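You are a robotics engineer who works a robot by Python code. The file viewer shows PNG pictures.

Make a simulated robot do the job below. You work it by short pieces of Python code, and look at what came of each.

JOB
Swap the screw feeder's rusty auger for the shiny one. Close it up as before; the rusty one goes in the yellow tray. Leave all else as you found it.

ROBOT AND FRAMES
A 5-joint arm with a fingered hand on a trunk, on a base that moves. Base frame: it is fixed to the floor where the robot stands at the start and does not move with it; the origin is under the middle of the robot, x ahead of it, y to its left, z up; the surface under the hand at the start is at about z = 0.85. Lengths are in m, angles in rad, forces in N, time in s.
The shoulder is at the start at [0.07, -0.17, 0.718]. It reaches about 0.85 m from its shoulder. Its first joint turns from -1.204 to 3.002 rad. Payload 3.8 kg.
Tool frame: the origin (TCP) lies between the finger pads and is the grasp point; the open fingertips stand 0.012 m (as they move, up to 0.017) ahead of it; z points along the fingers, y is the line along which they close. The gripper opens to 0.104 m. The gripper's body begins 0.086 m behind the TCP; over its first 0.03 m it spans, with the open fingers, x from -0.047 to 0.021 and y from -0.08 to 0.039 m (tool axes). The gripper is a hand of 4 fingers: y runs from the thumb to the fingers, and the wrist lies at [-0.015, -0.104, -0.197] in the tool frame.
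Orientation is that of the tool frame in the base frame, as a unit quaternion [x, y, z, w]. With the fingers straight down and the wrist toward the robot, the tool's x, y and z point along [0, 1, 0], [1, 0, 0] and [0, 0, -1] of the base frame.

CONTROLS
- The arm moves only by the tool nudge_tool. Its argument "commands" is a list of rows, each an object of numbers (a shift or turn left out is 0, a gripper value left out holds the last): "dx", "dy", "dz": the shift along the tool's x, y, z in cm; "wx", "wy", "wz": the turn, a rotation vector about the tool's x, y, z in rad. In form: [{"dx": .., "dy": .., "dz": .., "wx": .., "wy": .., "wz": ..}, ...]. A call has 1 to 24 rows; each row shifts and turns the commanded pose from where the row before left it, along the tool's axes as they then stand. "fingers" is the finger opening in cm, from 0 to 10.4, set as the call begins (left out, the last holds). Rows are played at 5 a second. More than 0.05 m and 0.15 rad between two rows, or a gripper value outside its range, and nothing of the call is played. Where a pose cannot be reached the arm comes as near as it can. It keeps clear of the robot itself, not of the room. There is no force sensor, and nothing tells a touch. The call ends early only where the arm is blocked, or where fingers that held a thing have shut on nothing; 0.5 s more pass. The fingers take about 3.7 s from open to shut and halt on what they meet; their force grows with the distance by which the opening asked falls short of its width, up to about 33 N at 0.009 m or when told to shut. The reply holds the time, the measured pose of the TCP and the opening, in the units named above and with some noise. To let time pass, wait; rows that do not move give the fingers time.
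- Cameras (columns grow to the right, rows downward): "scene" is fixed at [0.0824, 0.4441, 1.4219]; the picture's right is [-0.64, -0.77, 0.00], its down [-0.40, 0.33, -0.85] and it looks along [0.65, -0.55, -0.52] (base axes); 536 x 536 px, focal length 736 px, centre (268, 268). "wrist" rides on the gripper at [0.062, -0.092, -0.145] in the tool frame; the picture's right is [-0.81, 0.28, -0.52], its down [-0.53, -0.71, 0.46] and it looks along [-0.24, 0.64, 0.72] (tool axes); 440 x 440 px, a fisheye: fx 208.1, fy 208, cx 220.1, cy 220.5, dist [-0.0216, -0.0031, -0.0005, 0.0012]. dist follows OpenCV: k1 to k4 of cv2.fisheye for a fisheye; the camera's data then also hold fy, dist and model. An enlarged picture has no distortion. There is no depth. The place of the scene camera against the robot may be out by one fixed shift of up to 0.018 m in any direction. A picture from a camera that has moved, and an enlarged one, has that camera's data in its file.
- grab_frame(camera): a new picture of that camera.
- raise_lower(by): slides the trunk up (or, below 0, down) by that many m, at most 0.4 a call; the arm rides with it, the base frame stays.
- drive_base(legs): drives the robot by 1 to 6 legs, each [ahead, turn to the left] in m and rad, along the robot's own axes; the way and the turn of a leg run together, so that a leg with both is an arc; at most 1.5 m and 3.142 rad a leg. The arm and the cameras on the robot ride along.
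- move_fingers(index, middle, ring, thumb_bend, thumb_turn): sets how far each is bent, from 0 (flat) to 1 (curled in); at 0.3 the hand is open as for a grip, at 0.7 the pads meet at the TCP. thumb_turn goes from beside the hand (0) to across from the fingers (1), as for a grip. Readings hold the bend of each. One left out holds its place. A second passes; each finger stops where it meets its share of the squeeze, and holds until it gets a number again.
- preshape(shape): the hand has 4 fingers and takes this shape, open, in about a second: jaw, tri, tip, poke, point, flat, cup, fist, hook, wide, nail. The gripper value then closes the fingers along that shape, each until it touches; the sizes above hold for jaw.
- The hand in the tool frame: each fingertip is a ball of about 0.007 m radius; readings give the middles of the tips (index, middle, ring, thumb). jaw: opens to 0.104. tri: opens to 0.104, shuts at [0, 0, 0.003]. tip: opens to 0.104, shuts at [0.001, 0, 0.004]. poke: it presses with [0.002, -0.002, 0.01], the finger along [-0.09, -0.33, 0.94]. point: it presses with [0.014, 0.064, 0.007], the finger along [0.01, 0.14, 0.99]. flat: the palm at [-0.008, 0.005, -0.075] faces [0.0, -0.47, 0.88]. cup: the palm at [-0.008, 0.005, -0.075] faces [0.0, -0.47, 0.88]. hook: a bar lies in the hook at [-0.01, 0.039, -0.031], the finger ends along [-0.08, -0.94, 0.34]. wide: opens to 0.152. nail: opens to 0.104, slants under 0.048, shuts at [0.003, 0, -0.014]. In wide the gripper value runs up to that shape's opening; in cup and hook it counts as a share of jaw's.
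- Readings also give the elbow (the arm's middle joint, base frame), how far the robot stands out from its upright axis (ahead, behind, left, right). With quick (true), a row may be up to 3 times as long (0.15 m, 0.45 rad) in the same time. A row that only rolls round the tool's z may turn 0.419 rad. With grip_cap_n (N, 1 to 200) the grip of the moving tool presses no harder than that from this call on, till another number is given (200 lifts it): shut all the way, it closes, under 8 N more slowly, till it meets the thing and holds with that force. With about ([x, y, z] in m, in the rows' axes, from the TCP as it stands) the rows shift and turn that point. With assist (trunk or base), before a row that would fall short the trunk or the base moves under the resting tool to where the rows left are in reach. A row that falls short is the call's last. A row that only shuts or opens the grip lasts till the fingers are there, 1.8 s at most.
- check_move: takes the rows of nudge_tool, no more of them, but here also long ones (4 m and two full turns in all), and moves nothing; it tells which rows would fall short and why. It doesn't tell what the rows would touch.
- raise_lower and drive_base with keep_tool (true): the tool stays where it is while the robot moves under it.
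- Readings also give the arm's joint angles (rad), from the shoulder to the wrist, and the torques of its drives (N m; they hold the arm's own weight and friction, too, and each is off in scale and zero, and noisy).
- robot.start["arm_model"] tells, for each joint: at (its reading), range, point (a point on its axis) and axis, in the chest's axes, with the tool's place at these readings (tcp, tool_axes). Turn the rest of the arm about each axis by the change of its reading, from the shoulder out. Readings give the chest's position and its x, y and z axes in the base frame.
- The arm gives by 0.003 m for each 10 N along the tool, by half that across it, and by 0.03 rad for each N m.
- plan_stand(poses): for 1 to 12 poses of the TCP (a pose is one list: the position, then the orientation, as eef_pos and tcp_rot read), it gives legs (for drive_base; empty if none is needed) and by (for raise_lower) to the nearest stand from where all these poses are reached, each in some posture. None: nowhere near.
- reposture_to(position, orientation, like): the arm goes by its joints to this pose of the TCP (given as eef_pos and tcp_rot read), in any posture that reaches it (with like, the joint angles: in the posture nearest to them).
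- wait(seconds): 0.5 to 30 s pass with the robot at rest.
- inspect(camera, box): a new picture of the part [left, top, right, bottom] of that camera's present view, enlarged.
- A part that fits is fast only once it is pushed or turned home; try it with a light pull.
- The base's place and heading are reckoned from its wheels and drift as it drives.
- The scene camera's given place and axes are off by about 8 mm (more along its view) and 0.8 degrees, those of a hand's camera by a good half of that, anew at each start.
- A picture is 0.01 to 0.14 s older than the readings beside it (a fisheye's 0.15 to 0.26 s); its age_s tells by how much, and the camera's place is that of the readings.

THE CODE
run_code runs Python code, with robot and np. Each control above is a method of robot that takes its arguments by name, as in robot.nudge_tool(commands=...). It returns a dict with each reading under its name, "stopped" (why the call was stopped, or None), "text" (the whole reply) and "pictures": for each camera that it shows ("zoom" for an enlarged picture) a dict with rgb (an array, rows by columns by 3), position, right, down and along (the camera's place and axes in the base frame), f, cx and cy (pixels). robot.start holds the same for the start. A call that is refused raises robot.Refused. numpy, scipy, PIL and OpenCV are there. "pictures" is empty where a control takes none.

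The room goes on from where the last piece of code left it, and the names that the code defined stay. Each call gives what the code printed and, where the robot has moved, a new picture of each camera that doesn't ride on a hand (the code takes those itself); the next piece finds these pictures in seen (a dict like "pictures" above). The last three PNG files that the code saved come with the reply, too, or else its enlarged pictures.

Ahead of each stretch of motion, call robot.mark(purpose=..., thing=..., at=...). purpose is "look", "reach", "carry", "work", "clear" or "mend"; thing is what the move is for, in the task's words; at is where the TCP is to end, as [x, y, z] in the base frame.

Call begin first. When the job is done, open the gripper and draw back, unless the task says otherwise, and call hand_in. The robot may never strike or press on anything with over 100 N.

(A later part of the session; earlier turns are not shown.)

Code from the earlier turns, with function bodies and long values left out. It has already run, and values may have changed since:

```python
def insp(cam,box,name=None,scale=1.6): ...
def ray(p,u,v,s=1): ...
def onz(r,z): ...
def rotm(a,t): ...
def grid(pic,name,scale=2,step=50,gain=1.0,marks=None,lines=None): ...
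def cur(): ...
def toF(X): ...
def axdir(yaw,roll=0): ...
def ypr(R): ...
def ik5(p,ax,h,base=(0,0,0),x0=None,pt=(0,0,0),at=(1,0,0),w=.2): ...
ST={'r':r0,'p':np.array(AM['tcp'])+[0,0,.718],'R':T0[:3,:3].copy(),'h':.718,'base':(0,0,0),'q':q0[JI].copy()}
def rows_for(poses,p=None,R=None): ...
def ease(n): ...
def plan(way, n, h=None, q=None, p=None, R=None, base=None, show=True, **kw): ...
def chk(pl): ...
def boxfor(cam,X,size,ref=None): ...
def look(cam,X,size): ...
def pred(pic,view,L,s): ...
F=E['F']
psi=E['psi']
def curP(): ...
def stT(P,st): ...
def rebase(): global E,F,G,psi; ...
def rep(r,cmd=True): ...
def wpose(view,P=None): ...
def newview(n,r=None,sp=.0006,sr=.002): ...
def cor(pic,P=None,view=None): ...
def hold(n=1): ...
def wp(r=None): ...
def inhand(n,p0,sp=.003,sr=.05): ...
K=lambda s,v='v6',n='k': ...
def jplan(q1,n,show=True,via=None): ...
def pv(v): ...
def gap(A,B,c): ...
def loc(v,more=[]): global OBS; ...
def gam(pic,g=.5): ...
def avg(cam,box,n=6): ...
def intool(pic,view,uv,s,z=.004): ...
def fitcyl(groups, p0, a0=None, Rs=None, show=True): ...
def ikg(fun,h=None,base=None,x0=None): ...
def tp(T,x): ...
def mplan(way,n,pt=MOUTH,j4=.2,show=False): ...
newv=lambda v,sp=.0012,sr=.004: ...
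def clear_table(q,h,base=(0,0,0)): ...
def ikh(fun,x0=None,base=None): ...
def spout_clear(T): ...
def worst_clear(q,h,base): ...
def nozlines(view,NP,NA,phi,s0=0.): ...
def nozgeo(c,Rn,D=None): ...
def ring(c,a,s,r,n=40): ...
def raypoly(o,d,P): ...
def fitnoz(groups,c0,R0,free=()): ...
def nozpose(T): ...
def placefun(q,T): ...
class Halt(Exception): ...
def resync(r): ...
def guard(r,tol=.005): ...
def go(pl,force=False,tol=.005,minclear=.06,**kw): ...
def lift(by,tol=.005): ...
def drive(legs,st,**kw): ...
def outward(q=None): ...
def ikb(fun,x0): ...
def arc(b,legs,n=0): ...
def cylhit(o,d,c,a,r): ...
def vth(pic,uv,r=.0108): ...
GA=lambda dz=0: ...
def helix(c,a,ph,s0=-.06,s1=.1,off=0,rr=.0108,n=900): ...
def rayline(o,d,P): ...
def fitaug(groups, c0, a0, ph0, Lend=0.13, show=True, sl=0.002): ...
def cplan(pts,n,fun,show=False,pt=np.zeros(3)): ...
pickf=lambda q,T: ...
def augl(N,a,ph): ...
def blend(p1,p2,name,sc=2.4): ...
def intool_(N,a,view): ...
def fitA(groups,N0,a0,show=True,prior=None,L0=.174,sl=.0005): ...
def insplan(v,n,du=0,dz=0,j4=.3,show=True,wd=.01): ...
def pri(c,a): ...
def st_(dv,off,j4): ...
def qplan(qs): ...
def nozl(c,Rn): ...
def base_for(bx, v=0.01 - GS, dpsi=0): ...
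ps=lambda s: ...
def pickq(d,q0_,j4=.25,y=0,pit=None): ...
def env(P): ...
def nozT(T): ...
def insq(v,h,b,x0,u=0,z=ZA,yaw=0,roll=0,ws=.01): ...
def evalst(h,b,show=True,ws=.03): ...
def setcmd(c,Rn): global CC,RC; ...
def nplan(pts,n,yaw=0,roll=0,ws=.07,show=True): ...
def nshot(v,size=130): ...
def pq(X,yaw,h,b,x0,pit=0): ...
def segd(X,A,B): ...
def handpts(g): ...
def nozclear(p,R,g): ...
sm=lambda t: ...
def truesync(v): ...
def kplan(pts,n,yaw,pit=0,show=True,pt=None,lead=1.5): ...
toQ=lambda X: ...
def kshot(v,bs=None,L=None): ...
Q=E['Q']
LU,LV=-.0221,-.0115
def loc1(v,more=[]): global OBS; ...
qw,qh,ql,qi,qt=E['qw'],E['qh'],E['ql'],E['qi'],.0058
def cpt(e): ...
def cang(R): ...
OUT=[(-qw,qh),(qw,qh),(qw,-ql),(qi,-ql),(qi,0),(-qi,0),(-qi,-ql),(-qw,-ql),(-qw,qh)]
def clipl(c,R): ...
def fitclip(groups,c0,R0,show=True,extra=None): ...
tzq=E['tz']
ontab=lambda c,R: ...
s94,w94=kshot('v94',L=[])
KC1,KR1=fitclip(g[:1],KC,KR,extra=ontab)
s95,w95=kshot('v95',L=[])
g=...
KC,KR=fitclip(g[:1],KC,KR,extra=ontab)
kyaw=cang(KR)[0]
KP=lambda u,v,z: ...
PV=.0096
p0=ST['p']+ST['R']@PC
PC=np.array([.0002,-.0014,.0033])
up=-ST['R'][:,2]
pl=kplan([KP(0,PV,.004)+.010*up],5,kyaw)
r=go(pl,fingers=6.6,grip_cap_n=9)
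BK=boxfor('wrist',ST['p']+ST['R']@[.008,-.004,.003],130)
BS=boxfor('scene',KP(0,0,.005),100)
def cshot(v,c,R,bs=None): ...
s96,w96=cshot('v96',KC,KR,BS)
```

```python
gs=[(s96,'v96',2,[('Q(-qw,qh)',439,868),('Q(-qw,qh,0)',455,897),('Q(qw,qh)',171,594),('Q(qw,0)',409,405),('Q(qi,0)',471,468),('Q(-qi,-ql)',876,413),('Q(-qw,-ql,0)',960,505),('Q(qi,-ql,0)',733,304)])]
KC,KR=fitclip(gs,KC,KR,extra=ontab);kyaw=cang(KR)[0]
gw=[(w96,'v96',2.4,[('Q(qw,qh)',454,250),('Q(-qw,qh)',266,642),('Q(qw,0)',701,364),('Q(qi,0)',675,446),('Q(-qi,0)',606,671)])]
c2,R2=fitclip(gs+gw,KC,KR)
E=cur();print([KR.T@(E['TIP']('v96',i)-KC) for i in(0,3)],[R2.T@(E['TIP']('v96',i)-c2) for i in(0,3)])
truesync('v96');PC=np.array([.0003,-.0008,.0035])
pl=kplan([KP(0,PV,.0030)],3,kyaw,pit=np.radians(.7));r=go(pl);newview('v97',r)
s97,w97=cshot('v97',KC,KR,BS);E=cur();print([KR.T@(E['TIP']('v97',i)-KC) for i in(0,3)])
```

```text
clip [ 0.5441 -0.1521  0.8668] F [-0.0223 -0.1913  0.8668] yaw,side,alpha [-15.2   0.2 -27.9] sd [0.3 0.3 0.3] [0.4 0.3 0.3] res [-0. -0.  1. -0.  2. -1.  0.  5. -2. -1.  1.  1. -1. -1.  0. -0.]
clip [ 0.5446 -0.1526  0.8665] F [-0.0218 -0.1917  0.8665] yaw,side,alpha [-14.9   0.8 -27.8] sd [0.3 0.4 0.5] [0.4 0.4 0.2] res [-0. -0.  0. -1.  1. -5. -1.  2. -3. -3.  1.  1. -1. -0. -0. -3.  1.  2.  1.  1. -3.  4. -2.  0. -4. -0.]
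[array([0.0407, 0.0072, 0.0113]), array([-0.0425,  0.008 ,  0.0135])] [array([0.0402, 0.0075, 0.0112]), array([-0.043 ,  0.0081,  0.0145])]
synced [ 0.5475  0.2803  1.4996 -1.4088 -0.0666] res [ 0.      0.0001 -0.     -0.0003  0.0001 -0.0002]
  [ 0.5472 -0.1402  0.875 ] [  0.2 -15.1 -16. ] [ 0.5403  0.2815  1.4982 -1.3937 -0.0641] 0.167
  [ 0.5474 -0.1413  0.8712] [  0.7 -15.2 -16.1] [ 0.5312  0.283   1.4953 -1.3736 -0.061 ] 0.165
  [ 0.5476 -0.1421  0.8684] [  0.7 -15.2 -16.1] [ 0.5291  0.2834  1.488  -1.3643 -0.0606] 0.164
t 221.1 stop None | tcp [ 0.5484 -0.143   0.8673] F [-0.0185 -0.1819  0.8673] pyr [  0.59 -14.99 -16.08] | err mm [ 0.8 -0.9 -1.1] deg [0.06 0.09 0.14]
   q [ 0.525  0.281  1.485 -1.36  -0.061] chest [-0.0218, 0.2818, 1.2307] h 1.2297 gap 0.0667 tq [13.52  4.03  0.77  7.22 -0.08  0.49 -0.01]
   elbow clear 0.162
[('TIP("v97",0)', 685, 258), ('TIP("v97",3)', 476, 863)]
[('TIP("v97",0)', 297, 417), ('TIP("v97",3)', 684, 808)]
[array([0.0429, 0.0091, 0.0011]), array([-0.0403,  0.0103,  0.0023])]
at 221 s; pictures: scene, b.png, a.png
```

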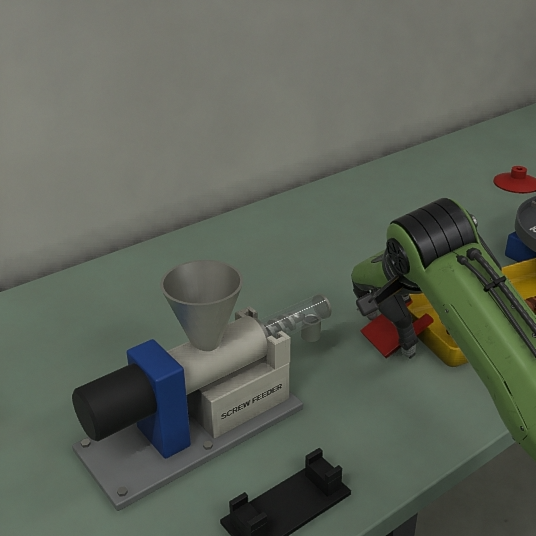

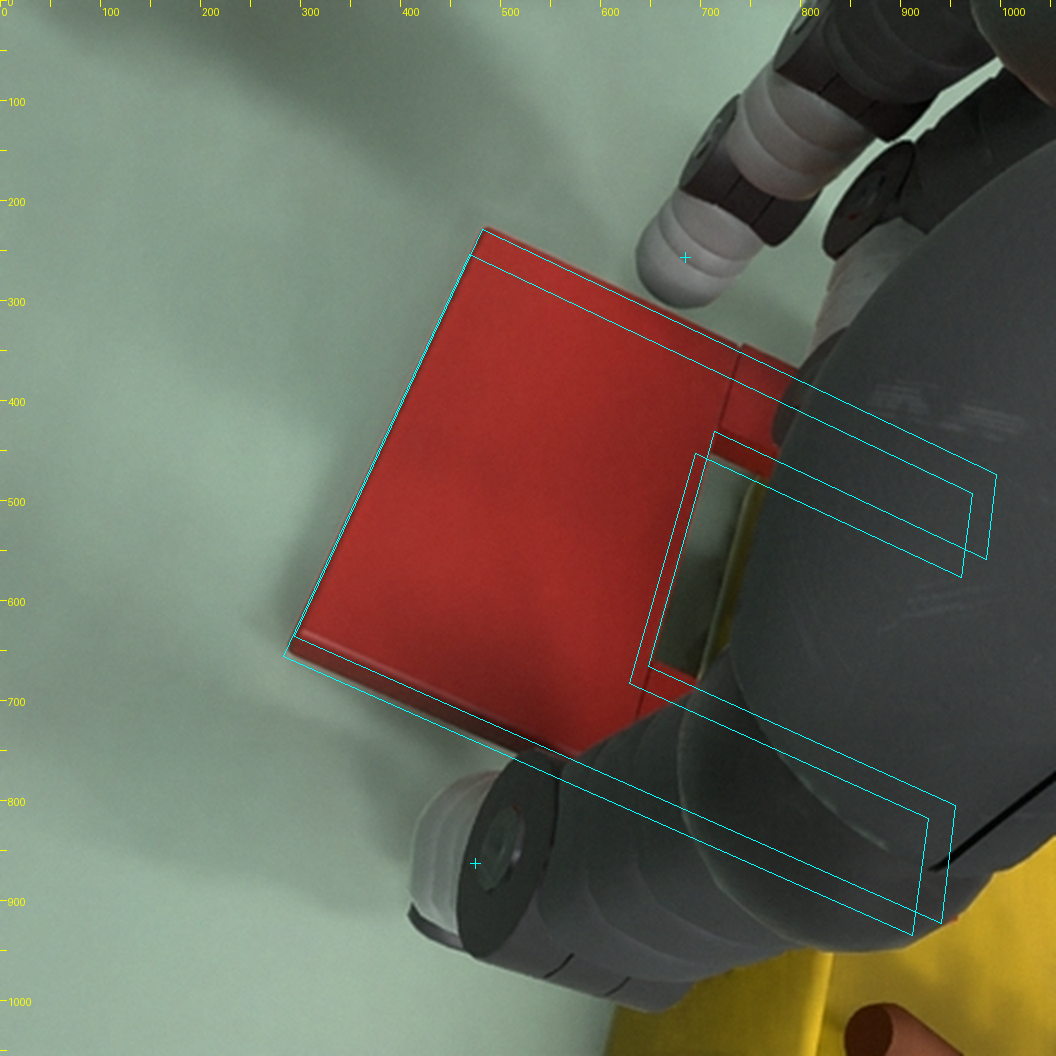

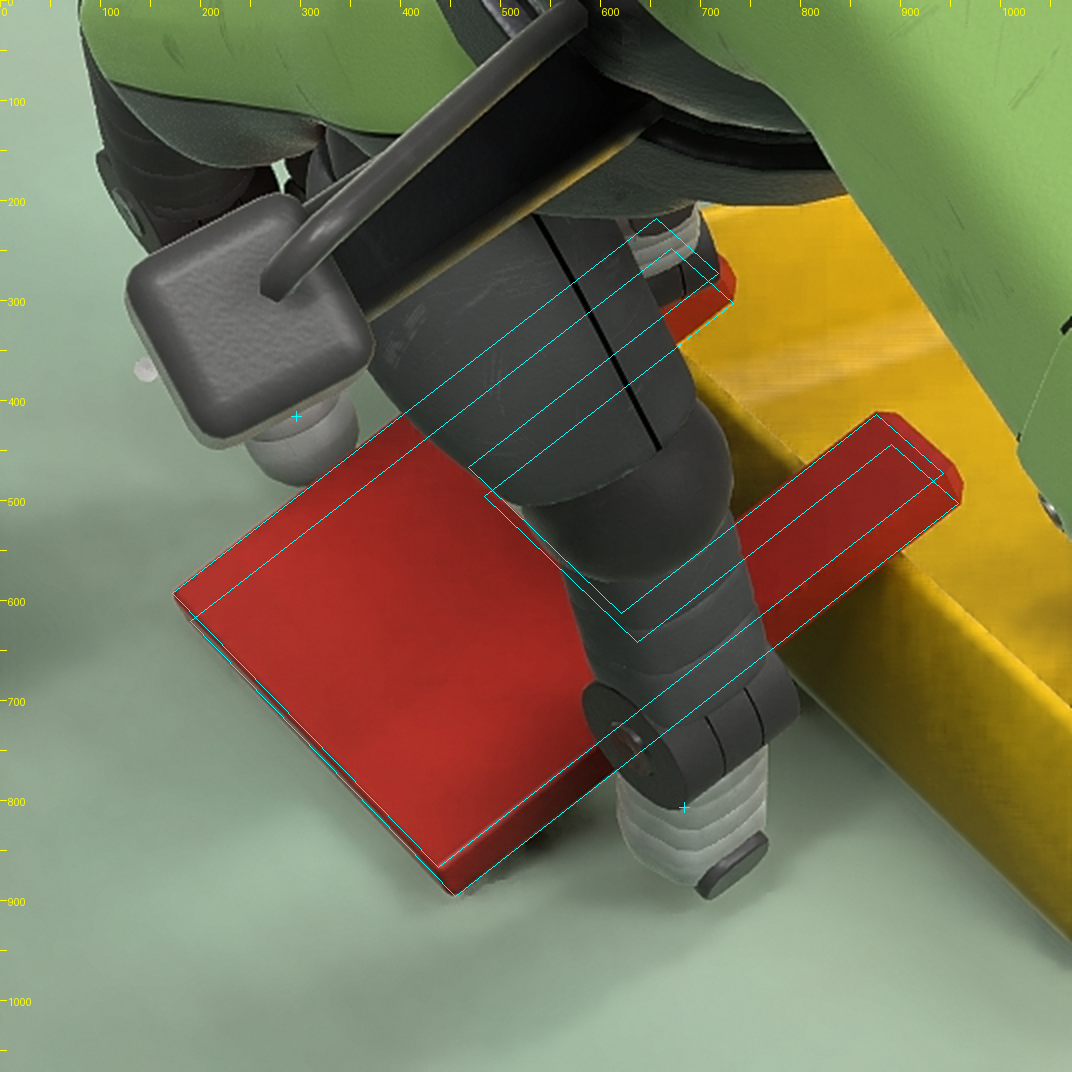

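```python
r=go(hold(1),fingers=0,grip_cap_n=9);newview('v98',r);print(r['fingertips'],r['bend'])
s98,w98=cshot('v98',KC,KR,BS);E=cur();print([KR.T@(E['TIP']('v98',i)-KC) for i in(0,3)])
BI=boxfor('wrist',ST['p']+ST['R']@[.002,.028,.003],56);wi98=avg('wrist',BI,3);grid(gam(wi98,.8),'c.png',2.4,gain=1.4)
```

```text
t 222.4 stop None | tcp [ 0.5482 -0.1429  0.8674] F [-0.0187 -0.1819  0.8674] pyr [  0.59 -14.99 -16.08] | err mm [ 0.6 -0.8 -1. ] deg [0.06 0.09 0.14]
   q [ 0.527  0.283  1.487 -1.361 -0.061] chest [-0.0217, 0.2818, 1.2307] h 1.2297 gap 0.0522 tq [13.54  3.44  1.18  7.15 -0.08  0.49  0.05]
   elbow clear 0.163
[[-0.0006, 0.032, 0.0038], [-0.0093, -0.0036, -0.0522], [-0.0249, -0.0072, -0.0596], [0.0002, -0.0366, 0.0024]] [0.5, 0.96, 0.98, 0.5, 1.0]
[('TIP("v98",0)', 676, 304), ('TIP("v98",3)', 500, 823)]
[('TIP("v98",0)', 338, 448), ('TIP("v98",3)', 667, 779)]
[array([0.0343, 0.0085, 0.0017]), array([-0.0363,  0.0094,  0.0031])]
at 222 s; pictures: scene, b.png, a.png, c.png
```

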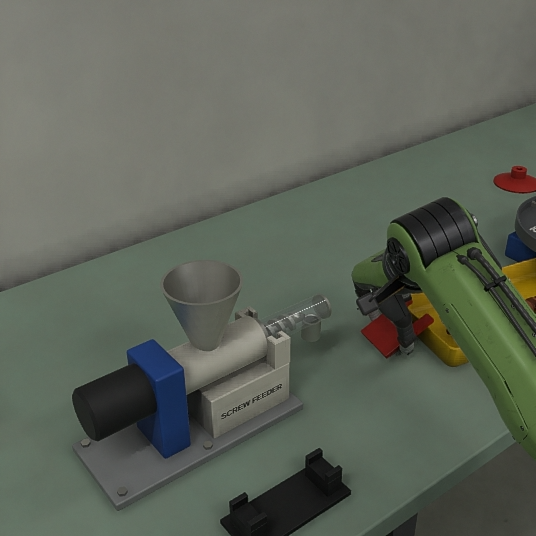

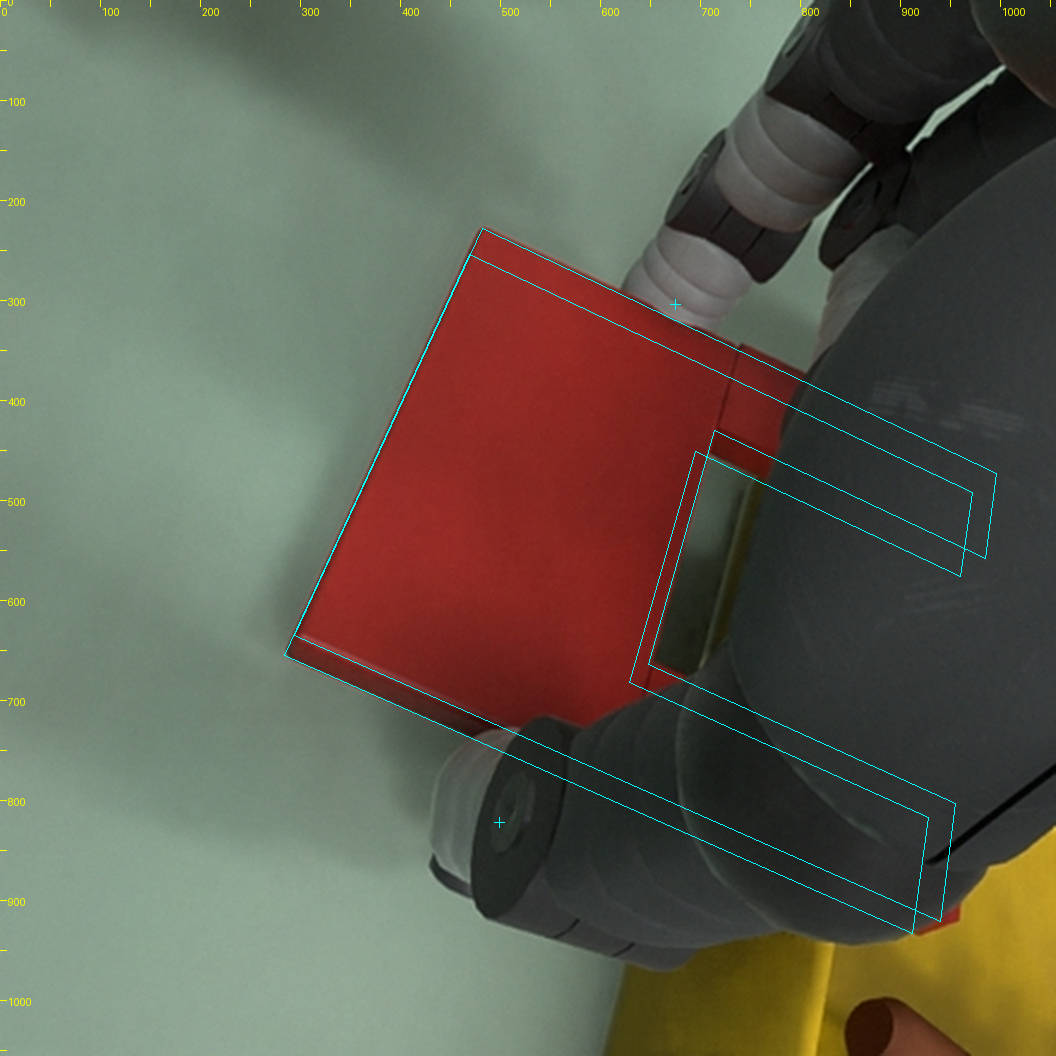

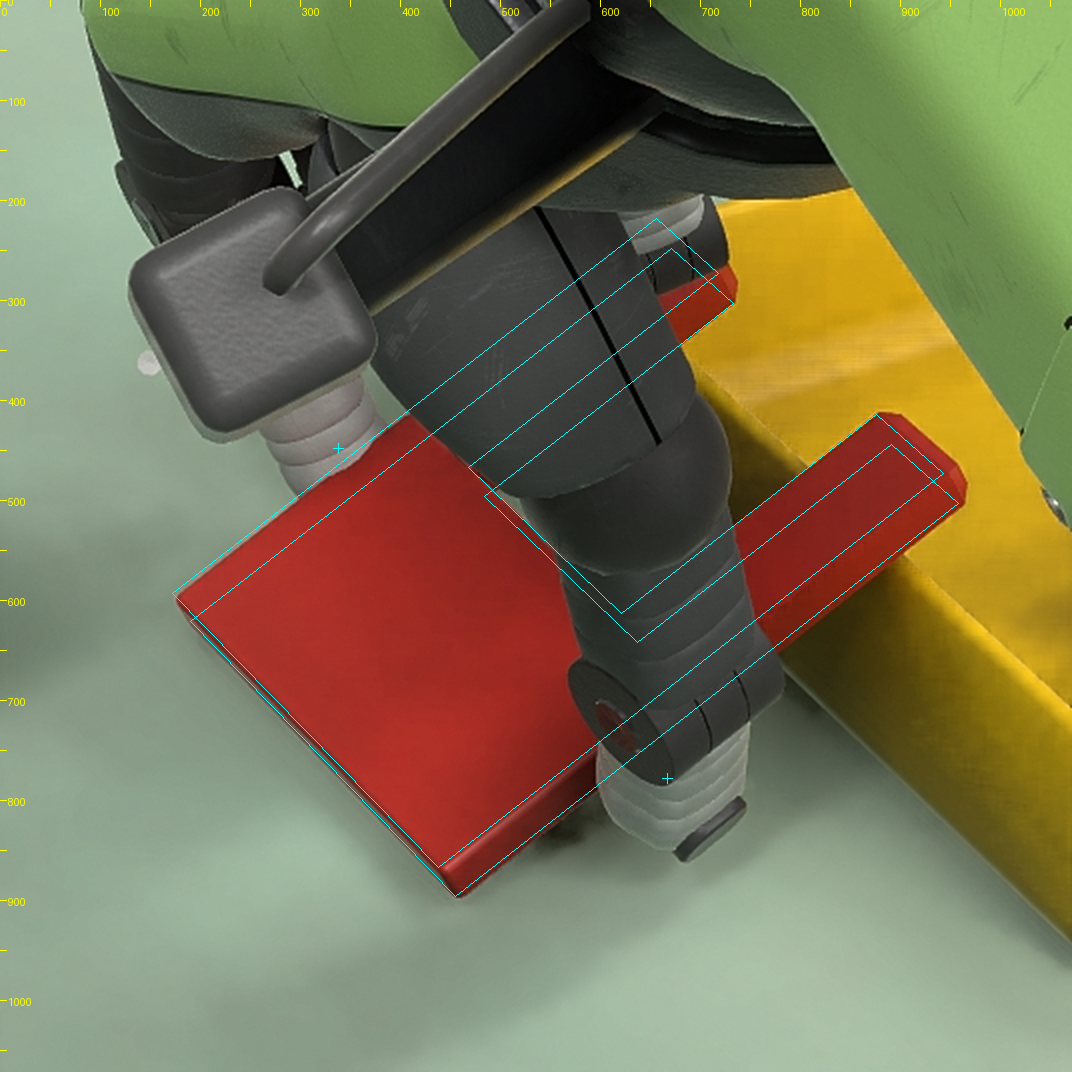

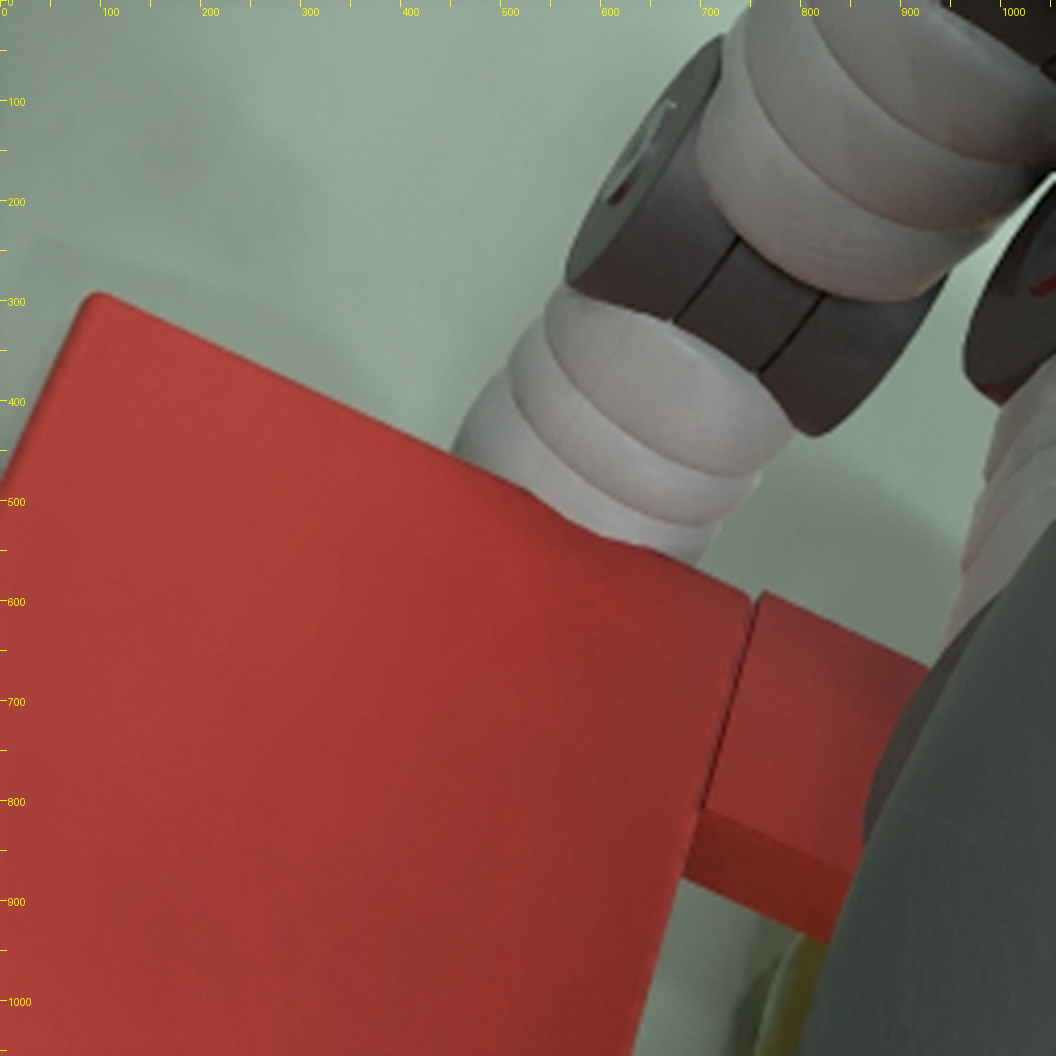

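```python
r=go(hold(1),fingers=5.9)
pl=kplan([KP(-.0003,PV,.0049)],1,kyaw+np.radians(.5),pit=np.radians(1.6));r=go(pl)
r=go(hold(1),fingers=0,grip_cap_n=9);newview('v99',r);print(r['fingertips'],r['bend'])
s99,w99=cshot('v99',KC,KR,BS);E=cur();print([KR.T@(E['TIP']('v99',i)-KC) for i in(0,3)])
wi99=avg('wrist',BI,3);grid(gam(wi99,.8),'c.png',2.4,gain=1.4)
```

```text
t 223.5 stop None | tcp [ 0.5481 -0.1429  0.8674] F [-0.0188 -0.1819  0.8674] pyr [  0.59 -14.99 -16.08] | err mm [ 0.5 -0.8 -1. ] deg [0.06 0.09 0.14]
   q [ 0.527  0.283  1.487 -1.361 -0.061] chest [-0.0218, 0.2818, 1.2307] h 1.2297 gap 0.0592 tq [13.94  3.66  1.41  7.11 -0.02  0.5   0.03]
   elbow clear 0.163
  [ 0.5475 -0.1411  0.8701] [  1.6 -14.7 -16.6] [ 0.5177  0.2837  1.507  -1.3541 -0.0689] 0.164
t 224.0 stop None | tcp [ 0.5469 -0.1414  0.8705] F [-0.0201 -0.1804  0.8705] pyr [  1.84 -14.84 -16.33] | err mm [-0.6 -0.3  0.4] deg [ 0.17 -0.28 -0.11]
   q [ 0.513  0.283  1.508 -1.347 -0.066] chest [-0.0218, 0.2819, 1.2306] h 1.2297 gap 0.0592 tq [13.91  4.16  1.1   6.86 -0.08  0.56 -0.01]
   elbow clear 0.163
t 225.1 stop None | tcp [ 0.5469 -0.1417  0.8705] F [-0.02   -0.1807  0.8705] pyr [  1.93 -14.86 -16.4 ] | err mm [-0.6 -0.6  0.4] deg [ 0.08 -0.35 -0.1 ]
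   q [ 0.513  0.283  1.508 -1.347 -0.066] chest [-0.0217, 0.2818, 1.2306] h 1.2297 gap 0.052 tq [14.04  3.79  1.02  6.51 -0.07  0.6   0.01]
   elbow clear 0.163
[[-0.0006, 0.0331, 0.0037], [-0.0086, -0.0036, -0.0527], [-0.0247, -0.0069, -0.0611], [0.0006, -0.0351, 0.0025]] [0.5, 0.96, 0.99, 0.5, 1.0]
[('TIP("v99",0)', 678, 298), ('TIP("v99",3)', 501, 807)]
[('TIP("v99",0)', 334, 426), ('TIP("v99",3)', 663, 766)]
[array([0.0339, 0.0076, 0.0057]), array([-0.0363,  0.0092,  0.0054])]
at 225 s; pictures: scene, b.png, a.png, c.png
```

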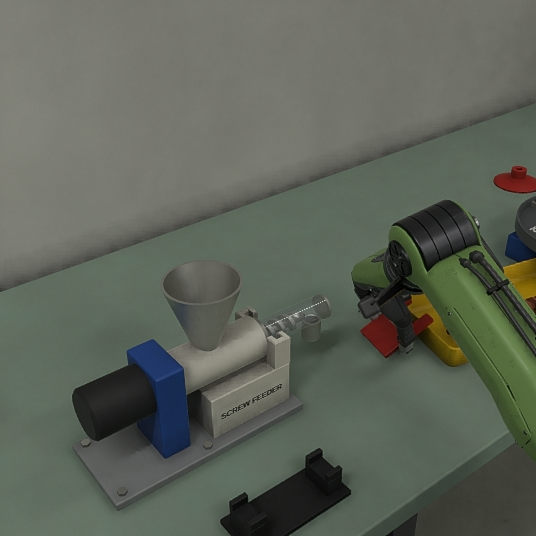

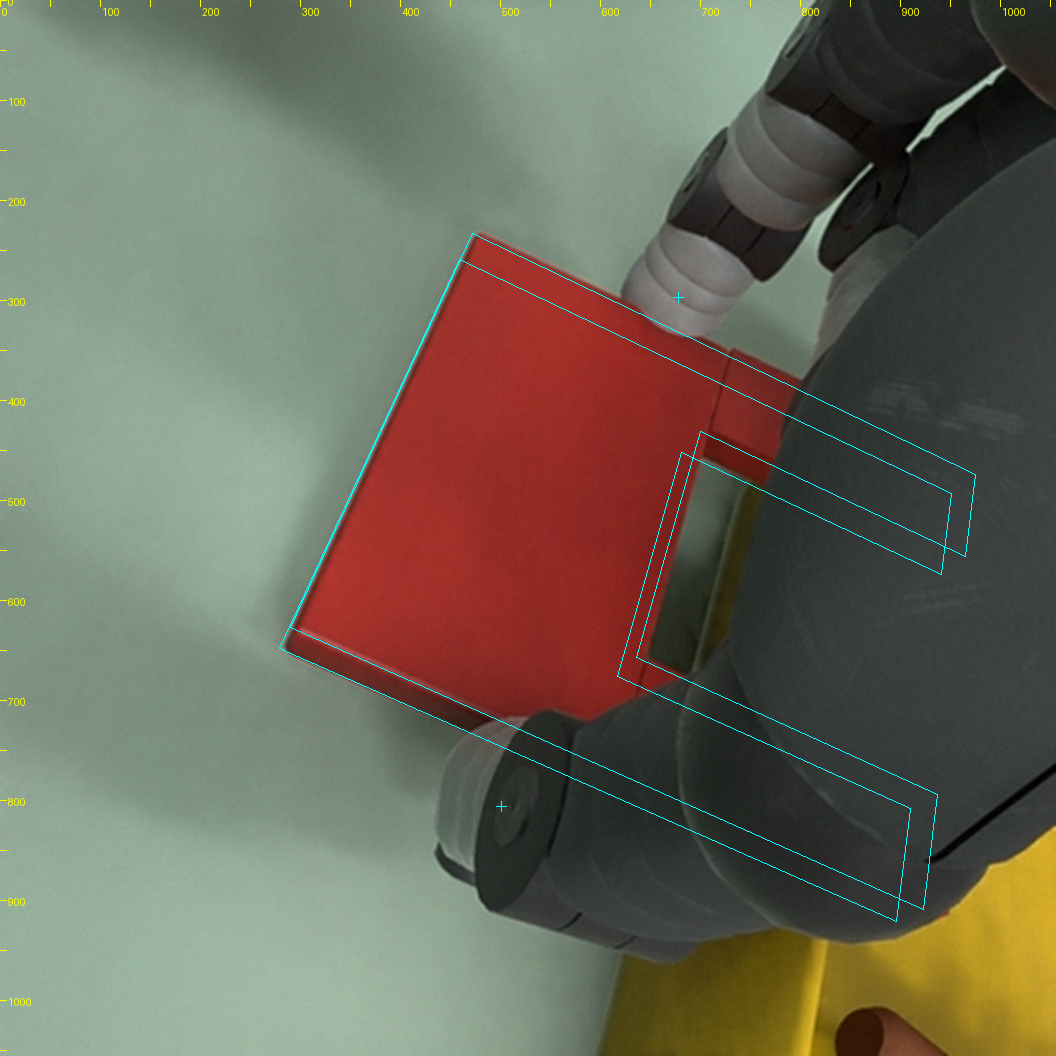

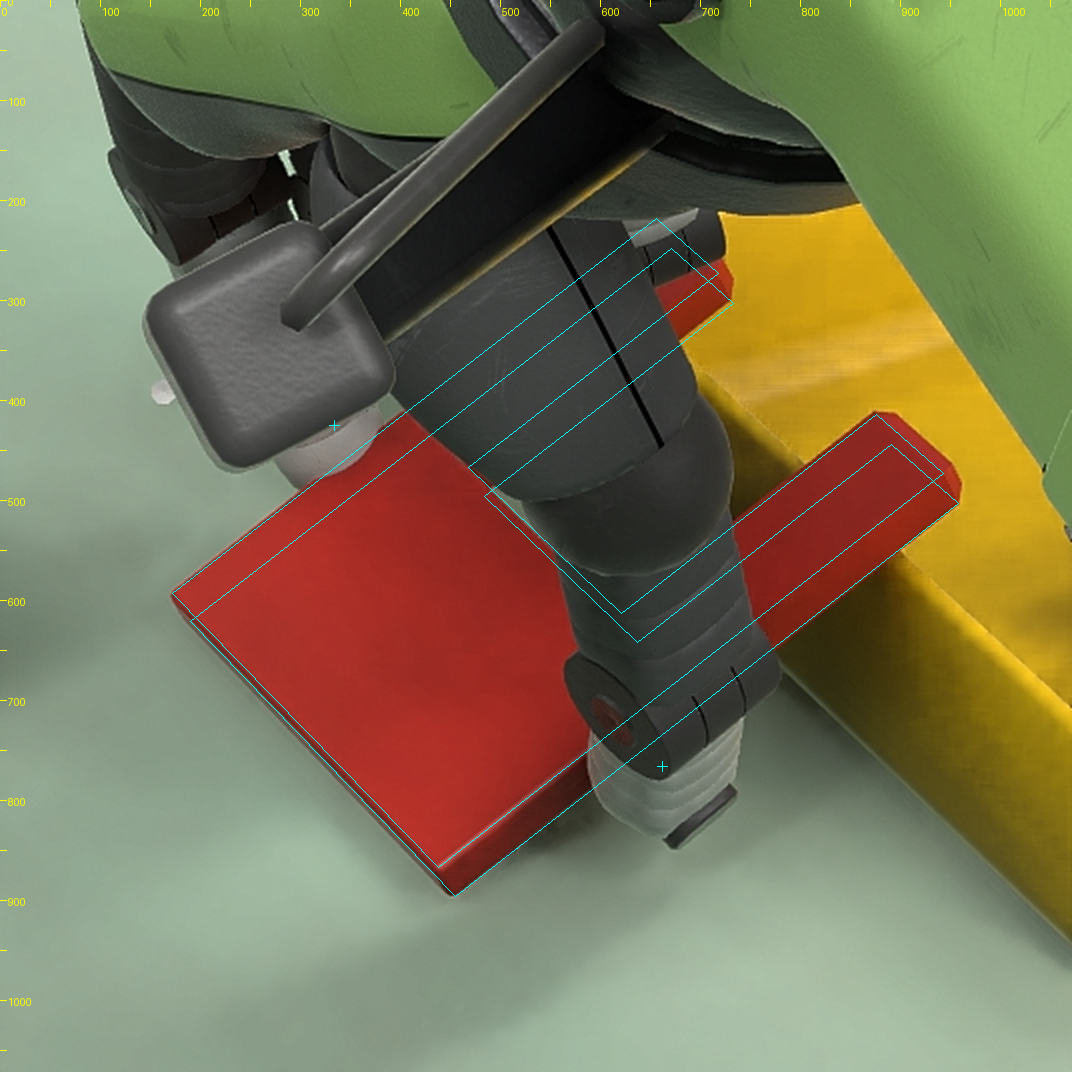

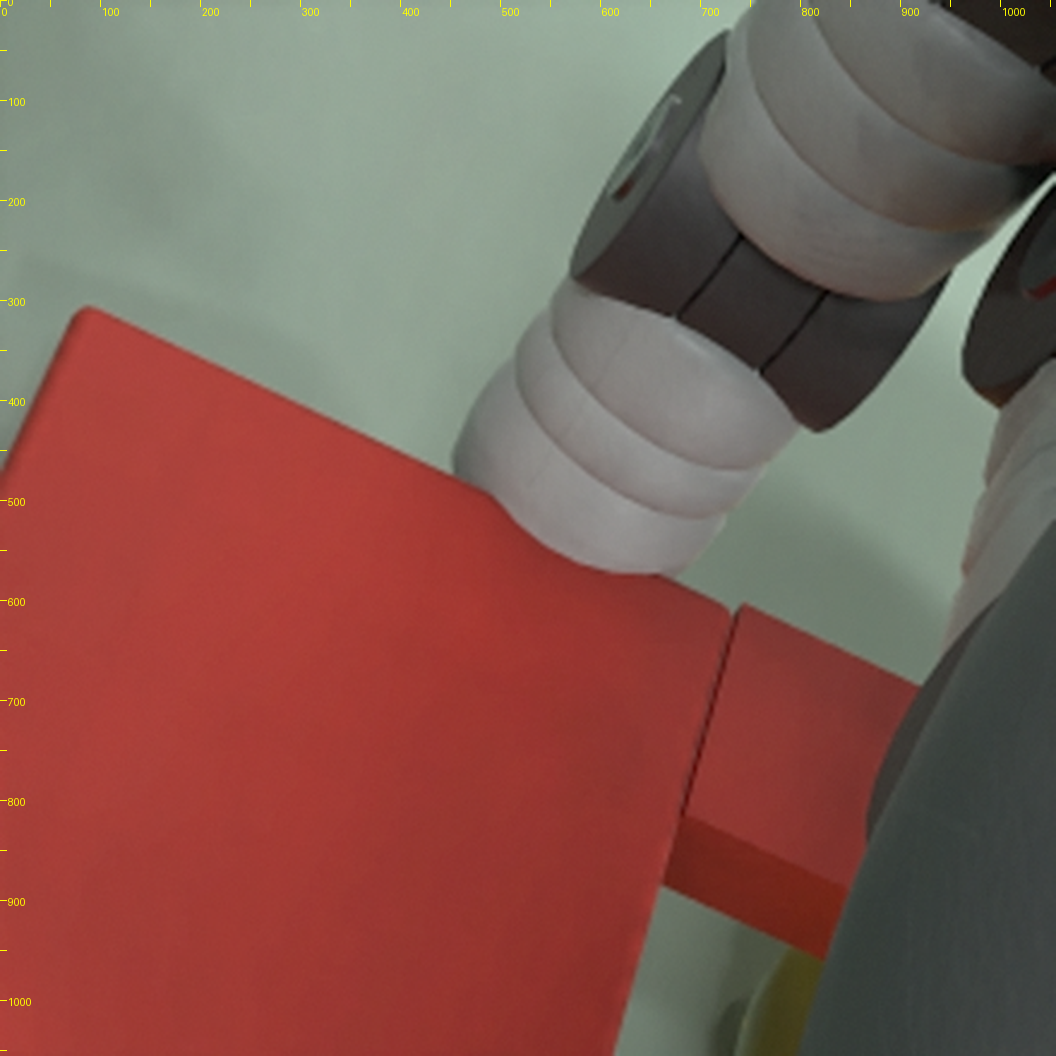

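```python
PC=np.array([.0001,-.0012,.0031]);PIT=np.radians(1.6)
KCC=ST['R'].T@(KC-ST['p']);KRC=ST['R'].T@KR
p0=ST['p']+ST['R']@PC;print('pinch in clip',KR.T@(p0-KC))
robot.mark(purpose='carry',thing='red clip',at=[float(x) for x in F(0,-.105,.971)])
pl=kplan([p0+[0,.002,.012]],2,ypr(ST['R'])[1],PIT);r=go(pl);assert r['finger_gap']>.051
pl=kplan([F(-.012,-.155,.93),F(-.003,-.128,.966),F(0,-.112,.972),F(0,-.1052,.9695)],11,psi,PIT,lead=1.1)
print([round(nozclear(p,R,.028),3) for p,R in pl['poses']],[toF(p+R@(KCC+KRC@[0,qh,0])).round(4)[1:] for p,R in pl['poses'][5:]])
r=go(pl);newview('v100',r);print(r['fingertips'])
def cnow(): return ST['p']+ST['R']@KCC,ST['R']@KRC
s100,w100=cshot('v100',*cnow());wi100=avg('wrist',BI,3);blend(wi99,wi100,'c.png')
```

```text
pinch in clip [-0.0007  0.0093  0.0052]
  [ 0.5475 -0.1401  0.8761] [  1.6 -14.7 -16.6] [ 0.5238  0.2836  1.5195 -1.3725 -0.0707] 0.166
  [ 0.5475 -0.1391  0.8821] [  1.6 -14.7 -16.6] [ 0.5302  0.2835  1.5316 -1.3908 -0.0726] 0.169
t 225.8 stop None | tcp [ 0.5474 -0.139   0.8806] F [-0.0197 -0.178   0.8806] pyr [  1.85 -14.78 -16.5 ] | err mm [-0.1  0.1 -1.5] deg [ 0.02 -0.26 -0.04]
   q [ 0.524  0.283  1.536 -1.384 -0.068] chest [-0.0218, 0.2819, 1.2307] h 1.2297 gap 0.0519 tq [13.65  3.84  0.58  6.39 -0.09  0.43 -0.03]
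   elbow clear 0.168
  [ 0.5488 -0.1361  0.8886] [  1.6 -13.9 -16.8] [ 0.5383  0.2788  1.5438 -1.4074 -0.0876] 0.171
  [ 0.5505 -0.1321  0.8974] [  1.6 -13.  -17.2] [ 0.5498  0.2722  1.5595 -1.4298 -0.1079] 0.174
  [ 0.5526 -0.1272  0.908 ] [  1.6 -11.8 -17.6] [ 0.5644  0.2641  1.5771 -1.4562 -0.1322] 0.177
  [ 0.555  -0.1218  0.9199] [  1.6 -10.5 -18. ] [ 0.5818  0.2546  1.5952 -1.4854 -0.1593] 0.180
  [ 0.5575 -0.116   0.9326] [  1.6  -9.1 -18.4] [ 0.6015  0.2441  1.6126 -1.5158 -0.188 ] 0.182
  [ 0.5608 -0.1077  0.944 ] [  1.6  -7.7 -18.5] [ 0.6213  0.2288  1.6267 -1.5441 -0.2134] 0.184
  [ 0.564  -0.0995  0.9551] [  1.6  -6.3 -18.5] [ 0.6417  0.2133  1.6384 -1.5713 -0.2377] 0.184
  [ 0.5671 -0.0918  0.9655] [  1.6  -4.9 -18.6] [ 0.6618  0.1984  1.6475 -1.5962 -0.26  ] 0.185
  [ 0.5697 -0.0824  0.9716] [  1.6  -3.8 -18.3] [ 0.6741  0.1809  1.6546 -1.6134 -0.2749] 0.184
  [ 0.5719 -0.0735  0.975 ] [  1.6  -3.2 -17.5] [ 0.6828  0.1648  1.6579 -1.6268 -0.276 ] 0.183
  [ 0.5723 -0.0667  0.9725] [  1.6  -3.2 -16.7] [ 0.6784  0.1536  1.6609 -1.6286 -0.2664] 0.182
[np.float64(0.046), np.float64(0.045), np.float64(0.046), np.float64(0.049), np.float64(0.05), np.float64(0.042), np.float64(0.037), np.float64(0.035), np.float64(0.033), np.float64(0.032), np.float64(0.028)] [array([-0.1267,  0.9234]), array([-0.1183,  0.9345]), array([-0.1105,  0.9449]), array([-0.1009,  0.9511]), array([-0.0916,  0.9547]), array([-0.0845,  0.9526])]
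t 228.4 stop None | tcp [ 0.5719 -0.0657  0.9732] F [ 0.0007 -0.1035  0.9732] pyr [  1.72  -3.17 -16.64] | err mm [-0.4  1.   0.7] deg [ 0.02 -0.12  0.09]
   q [ 0.674  0.152  1.663 -1.625 -0.267] chest [-0.0217, 0.2819, 1.2307] h 1.2297 gap 0.0519 tq [14.92  0.98  1.16  6.43 -0.08  0.52  0.04]
   elbow clear 0.182
[[-0.0006, 0.0331, 0.0037], [-0.0086, -0.0029, -0.0577], [-0.0251, -0.0055, -0.0645], [0.0006, -0.0351, 0.0025]]
[('TIP("v100",0)', 678, 298), ('TIP("v100",3)', 501, 807)]
[('TIP("v100",0)', 256, 433), ('TIP("v100",3)', 690, 728)]
at 228 s; pictures: scene, b.png, a.png, c.png
```

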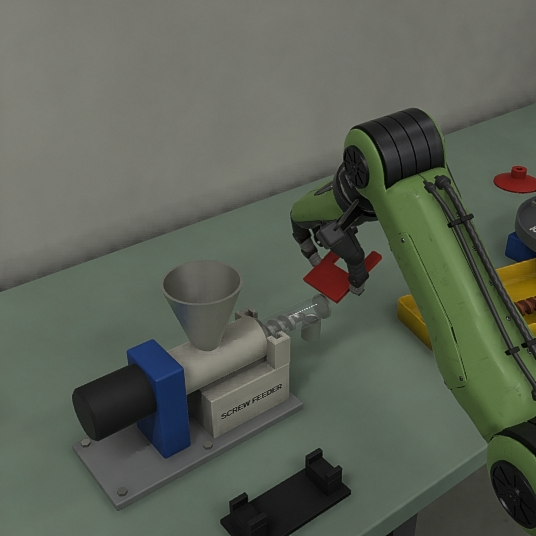

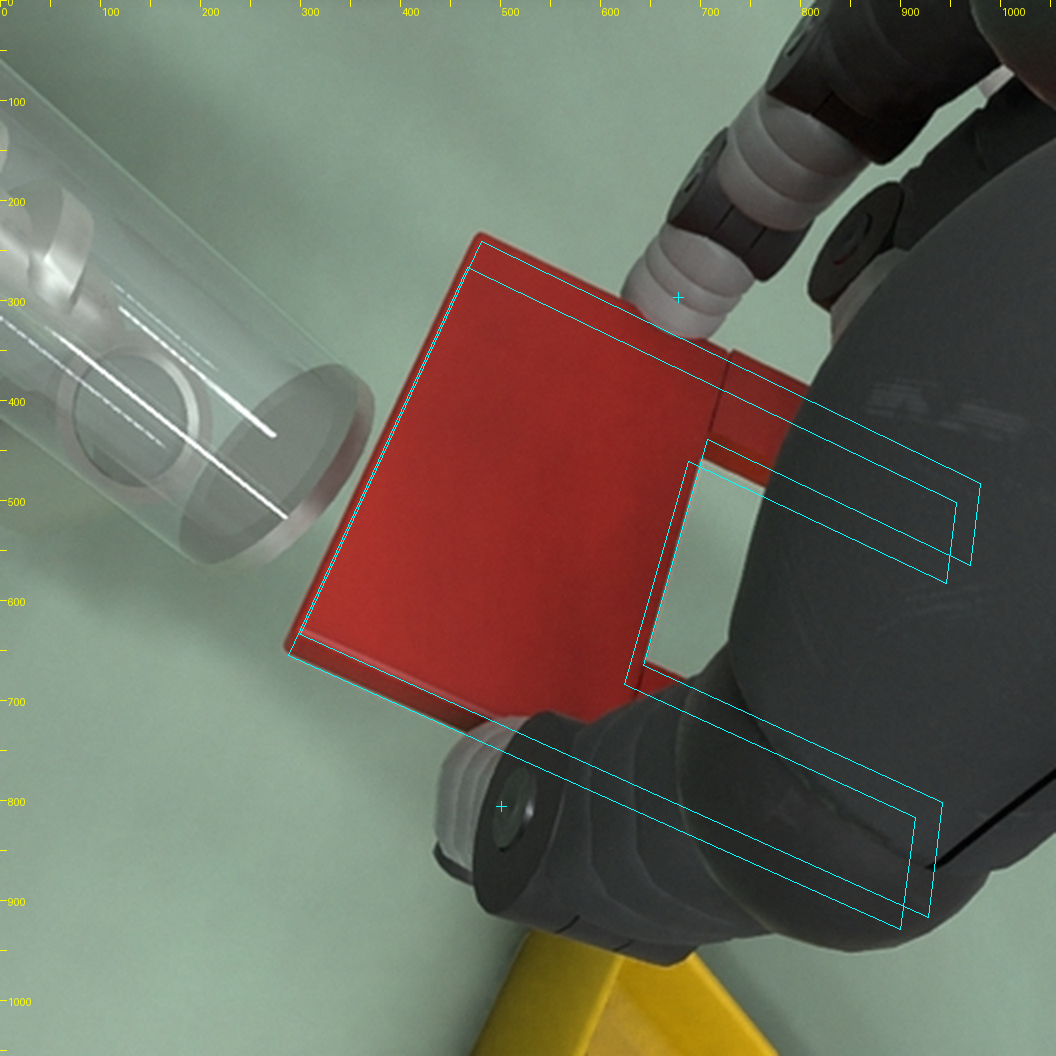

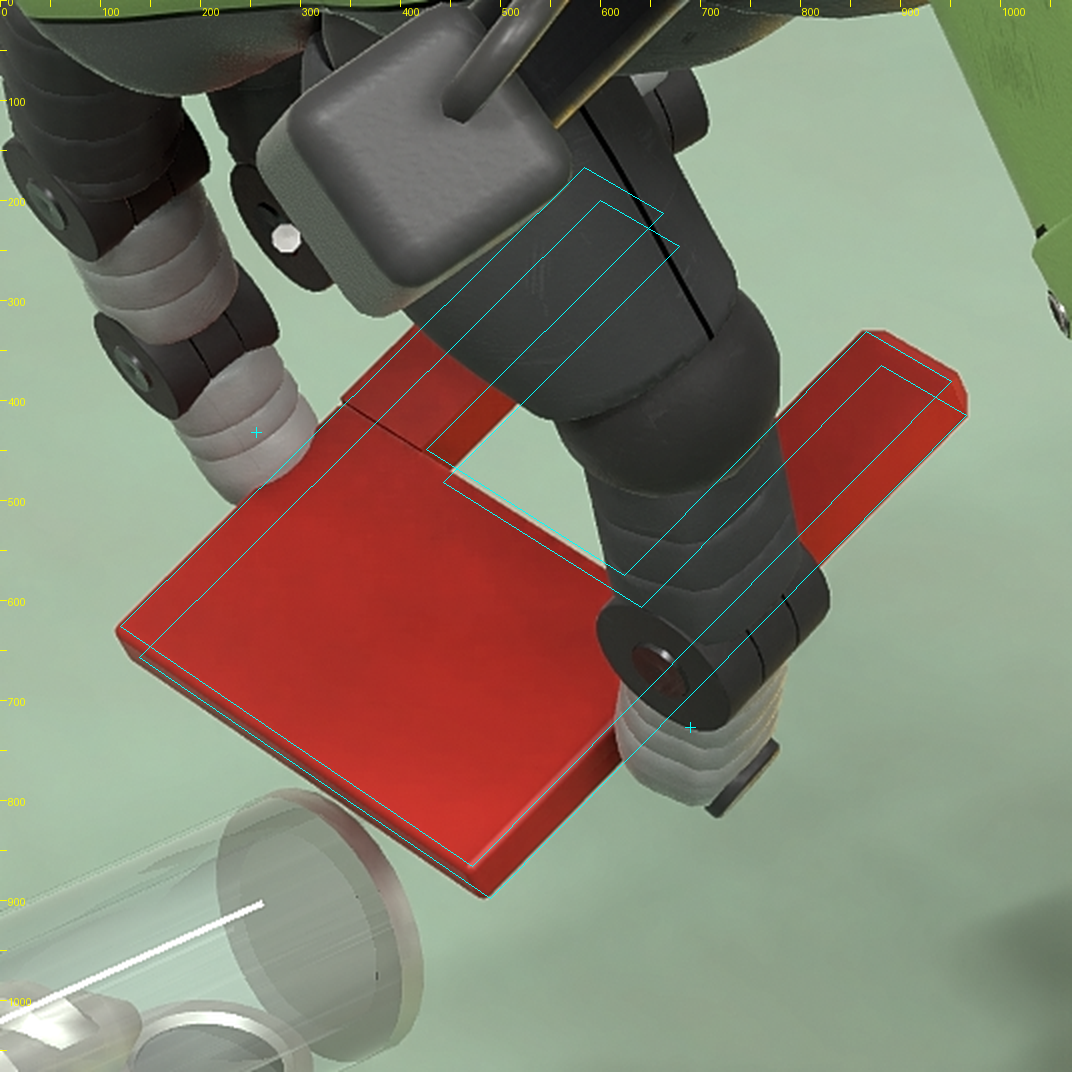

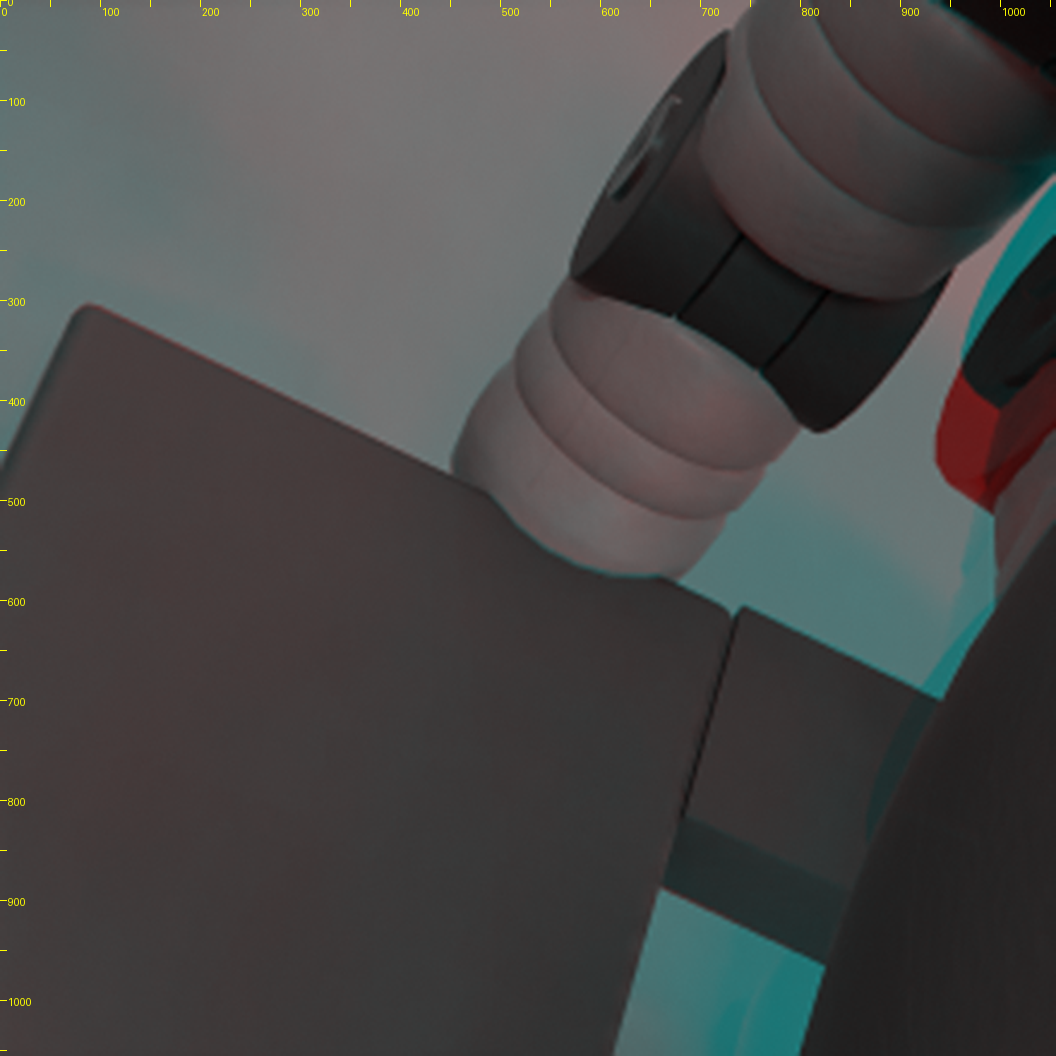

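```python
def pivC(a,n=.0046,L=.023):
    a=np.radians(a);P=np.array([-.0878,.948]) if a>0 else np.array([-.0838,.948]);L=L if a>0 else L+.004
    return F(0,P[0]-L*np.cos(a)-n*np.sin(a),P[1]-L*np.sin(a)+n*np.cos(a))
robot.mark(purpose='work',thing='red clip',at=[float(x) for x in F(0,-.095,.928)])
pl=kplan([pivC(a) for a in(-28,-14,0,12)],7,psi,PIT);r=go(pl);newview('v101',r);print(r['fingertips'])
def setalpha(a,pc=(0,.0088,.0042)):
    global KCC,KRC
    R=rotm([0,0,1],psi)@rotm([1,0,0],np.radians(a));c=ST['p']+ST['R']@PC-R@np.array(pc);KCC=ST['R'].T@(c-ST['p']);KRC=ST['R'].T@R
setalpha(12);s101,w101=cshot('v101',*cnow());wi101=avg('wrist',BI,3);grid(gam(wi101,.8),'c.png',2.4,gain=1.4)
```

```text
[ 0.5723 -0.0668  0.9703] [  1.6  -3.2 -16.7] [ 0.6742  0.1537  1.6592 -1.6227 -0.2658] 0.182
  [ 0.5723 -0.0674  0.9671] [  1.6  -3.2 -16.7] [ 0.6685  0.1545  1.6564 -1.6141 -0.2655] 0.182
  [ 0.5722 -0.0694  0.9637] [  1.6  -3.2 -16.9] [ 0.6625  0.1575  1.6524 -1.6034 -0.2669] 0.182
  [ 0.5721 -0.071   0.96  ] [  1.6  -3.2 -17.1] [ 0.6559  0.1599  1.6482 -1.592  -0.2677] 0.181
  [ 0.572  -0.0721  0.9563] [  1.6  -3.2 -17.2] [ 0.6495  0.1615  1.6441 -1.5812 -0.2678] 0.181
  [ 0.572  -0.0725  0.953 ] [  1.6  -3.2 -17.3] [ 0.6439  0.162   1.6409 -1.5723 -0.2672] 0.180
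  [ 0.572  -0.0727  0.9507] [  1.6  -3.2 -17.3] [ 0.6401  0.1622  1.6386 -1.5662 -0.2667] 0.180
t 230.2 stop None | tcp [ 0.5718 -0.0725  0.9508] F [ 0.0009 -0.1103  0.9508] pyr [  1.94  -3.46 -17.12] | err mm [-0.2  0.2  0.1] deg [ 0.15 -0.34 -0.14]
   q [ 0.632  0.161  1.648 -1.562 -0.26 ] chest [-0.0219, 0.2819, 1.2307] h 1.2297 gap 0.0519 tq [13.59  0.92  1.12  5.68 -0.04  0.43  0.02]
   elbow clear 0.180
[[-0.0006, 0.0331, 0.0037], [-0.0086, -0.0029, -0.0577], [-0.0251, -0.0055, -0.0645], [0.0006, -0.0351, 0.0025]]
[('TIP("v101",0)', 678, 298), ('TIP("v101",3)', 501, 807)]
[('TIP("v101",0)', 287, 369), ('TIP("v101",3)', 713, 670)]
at 230 s; pictures: scene, b.png, a.png, c.png
```

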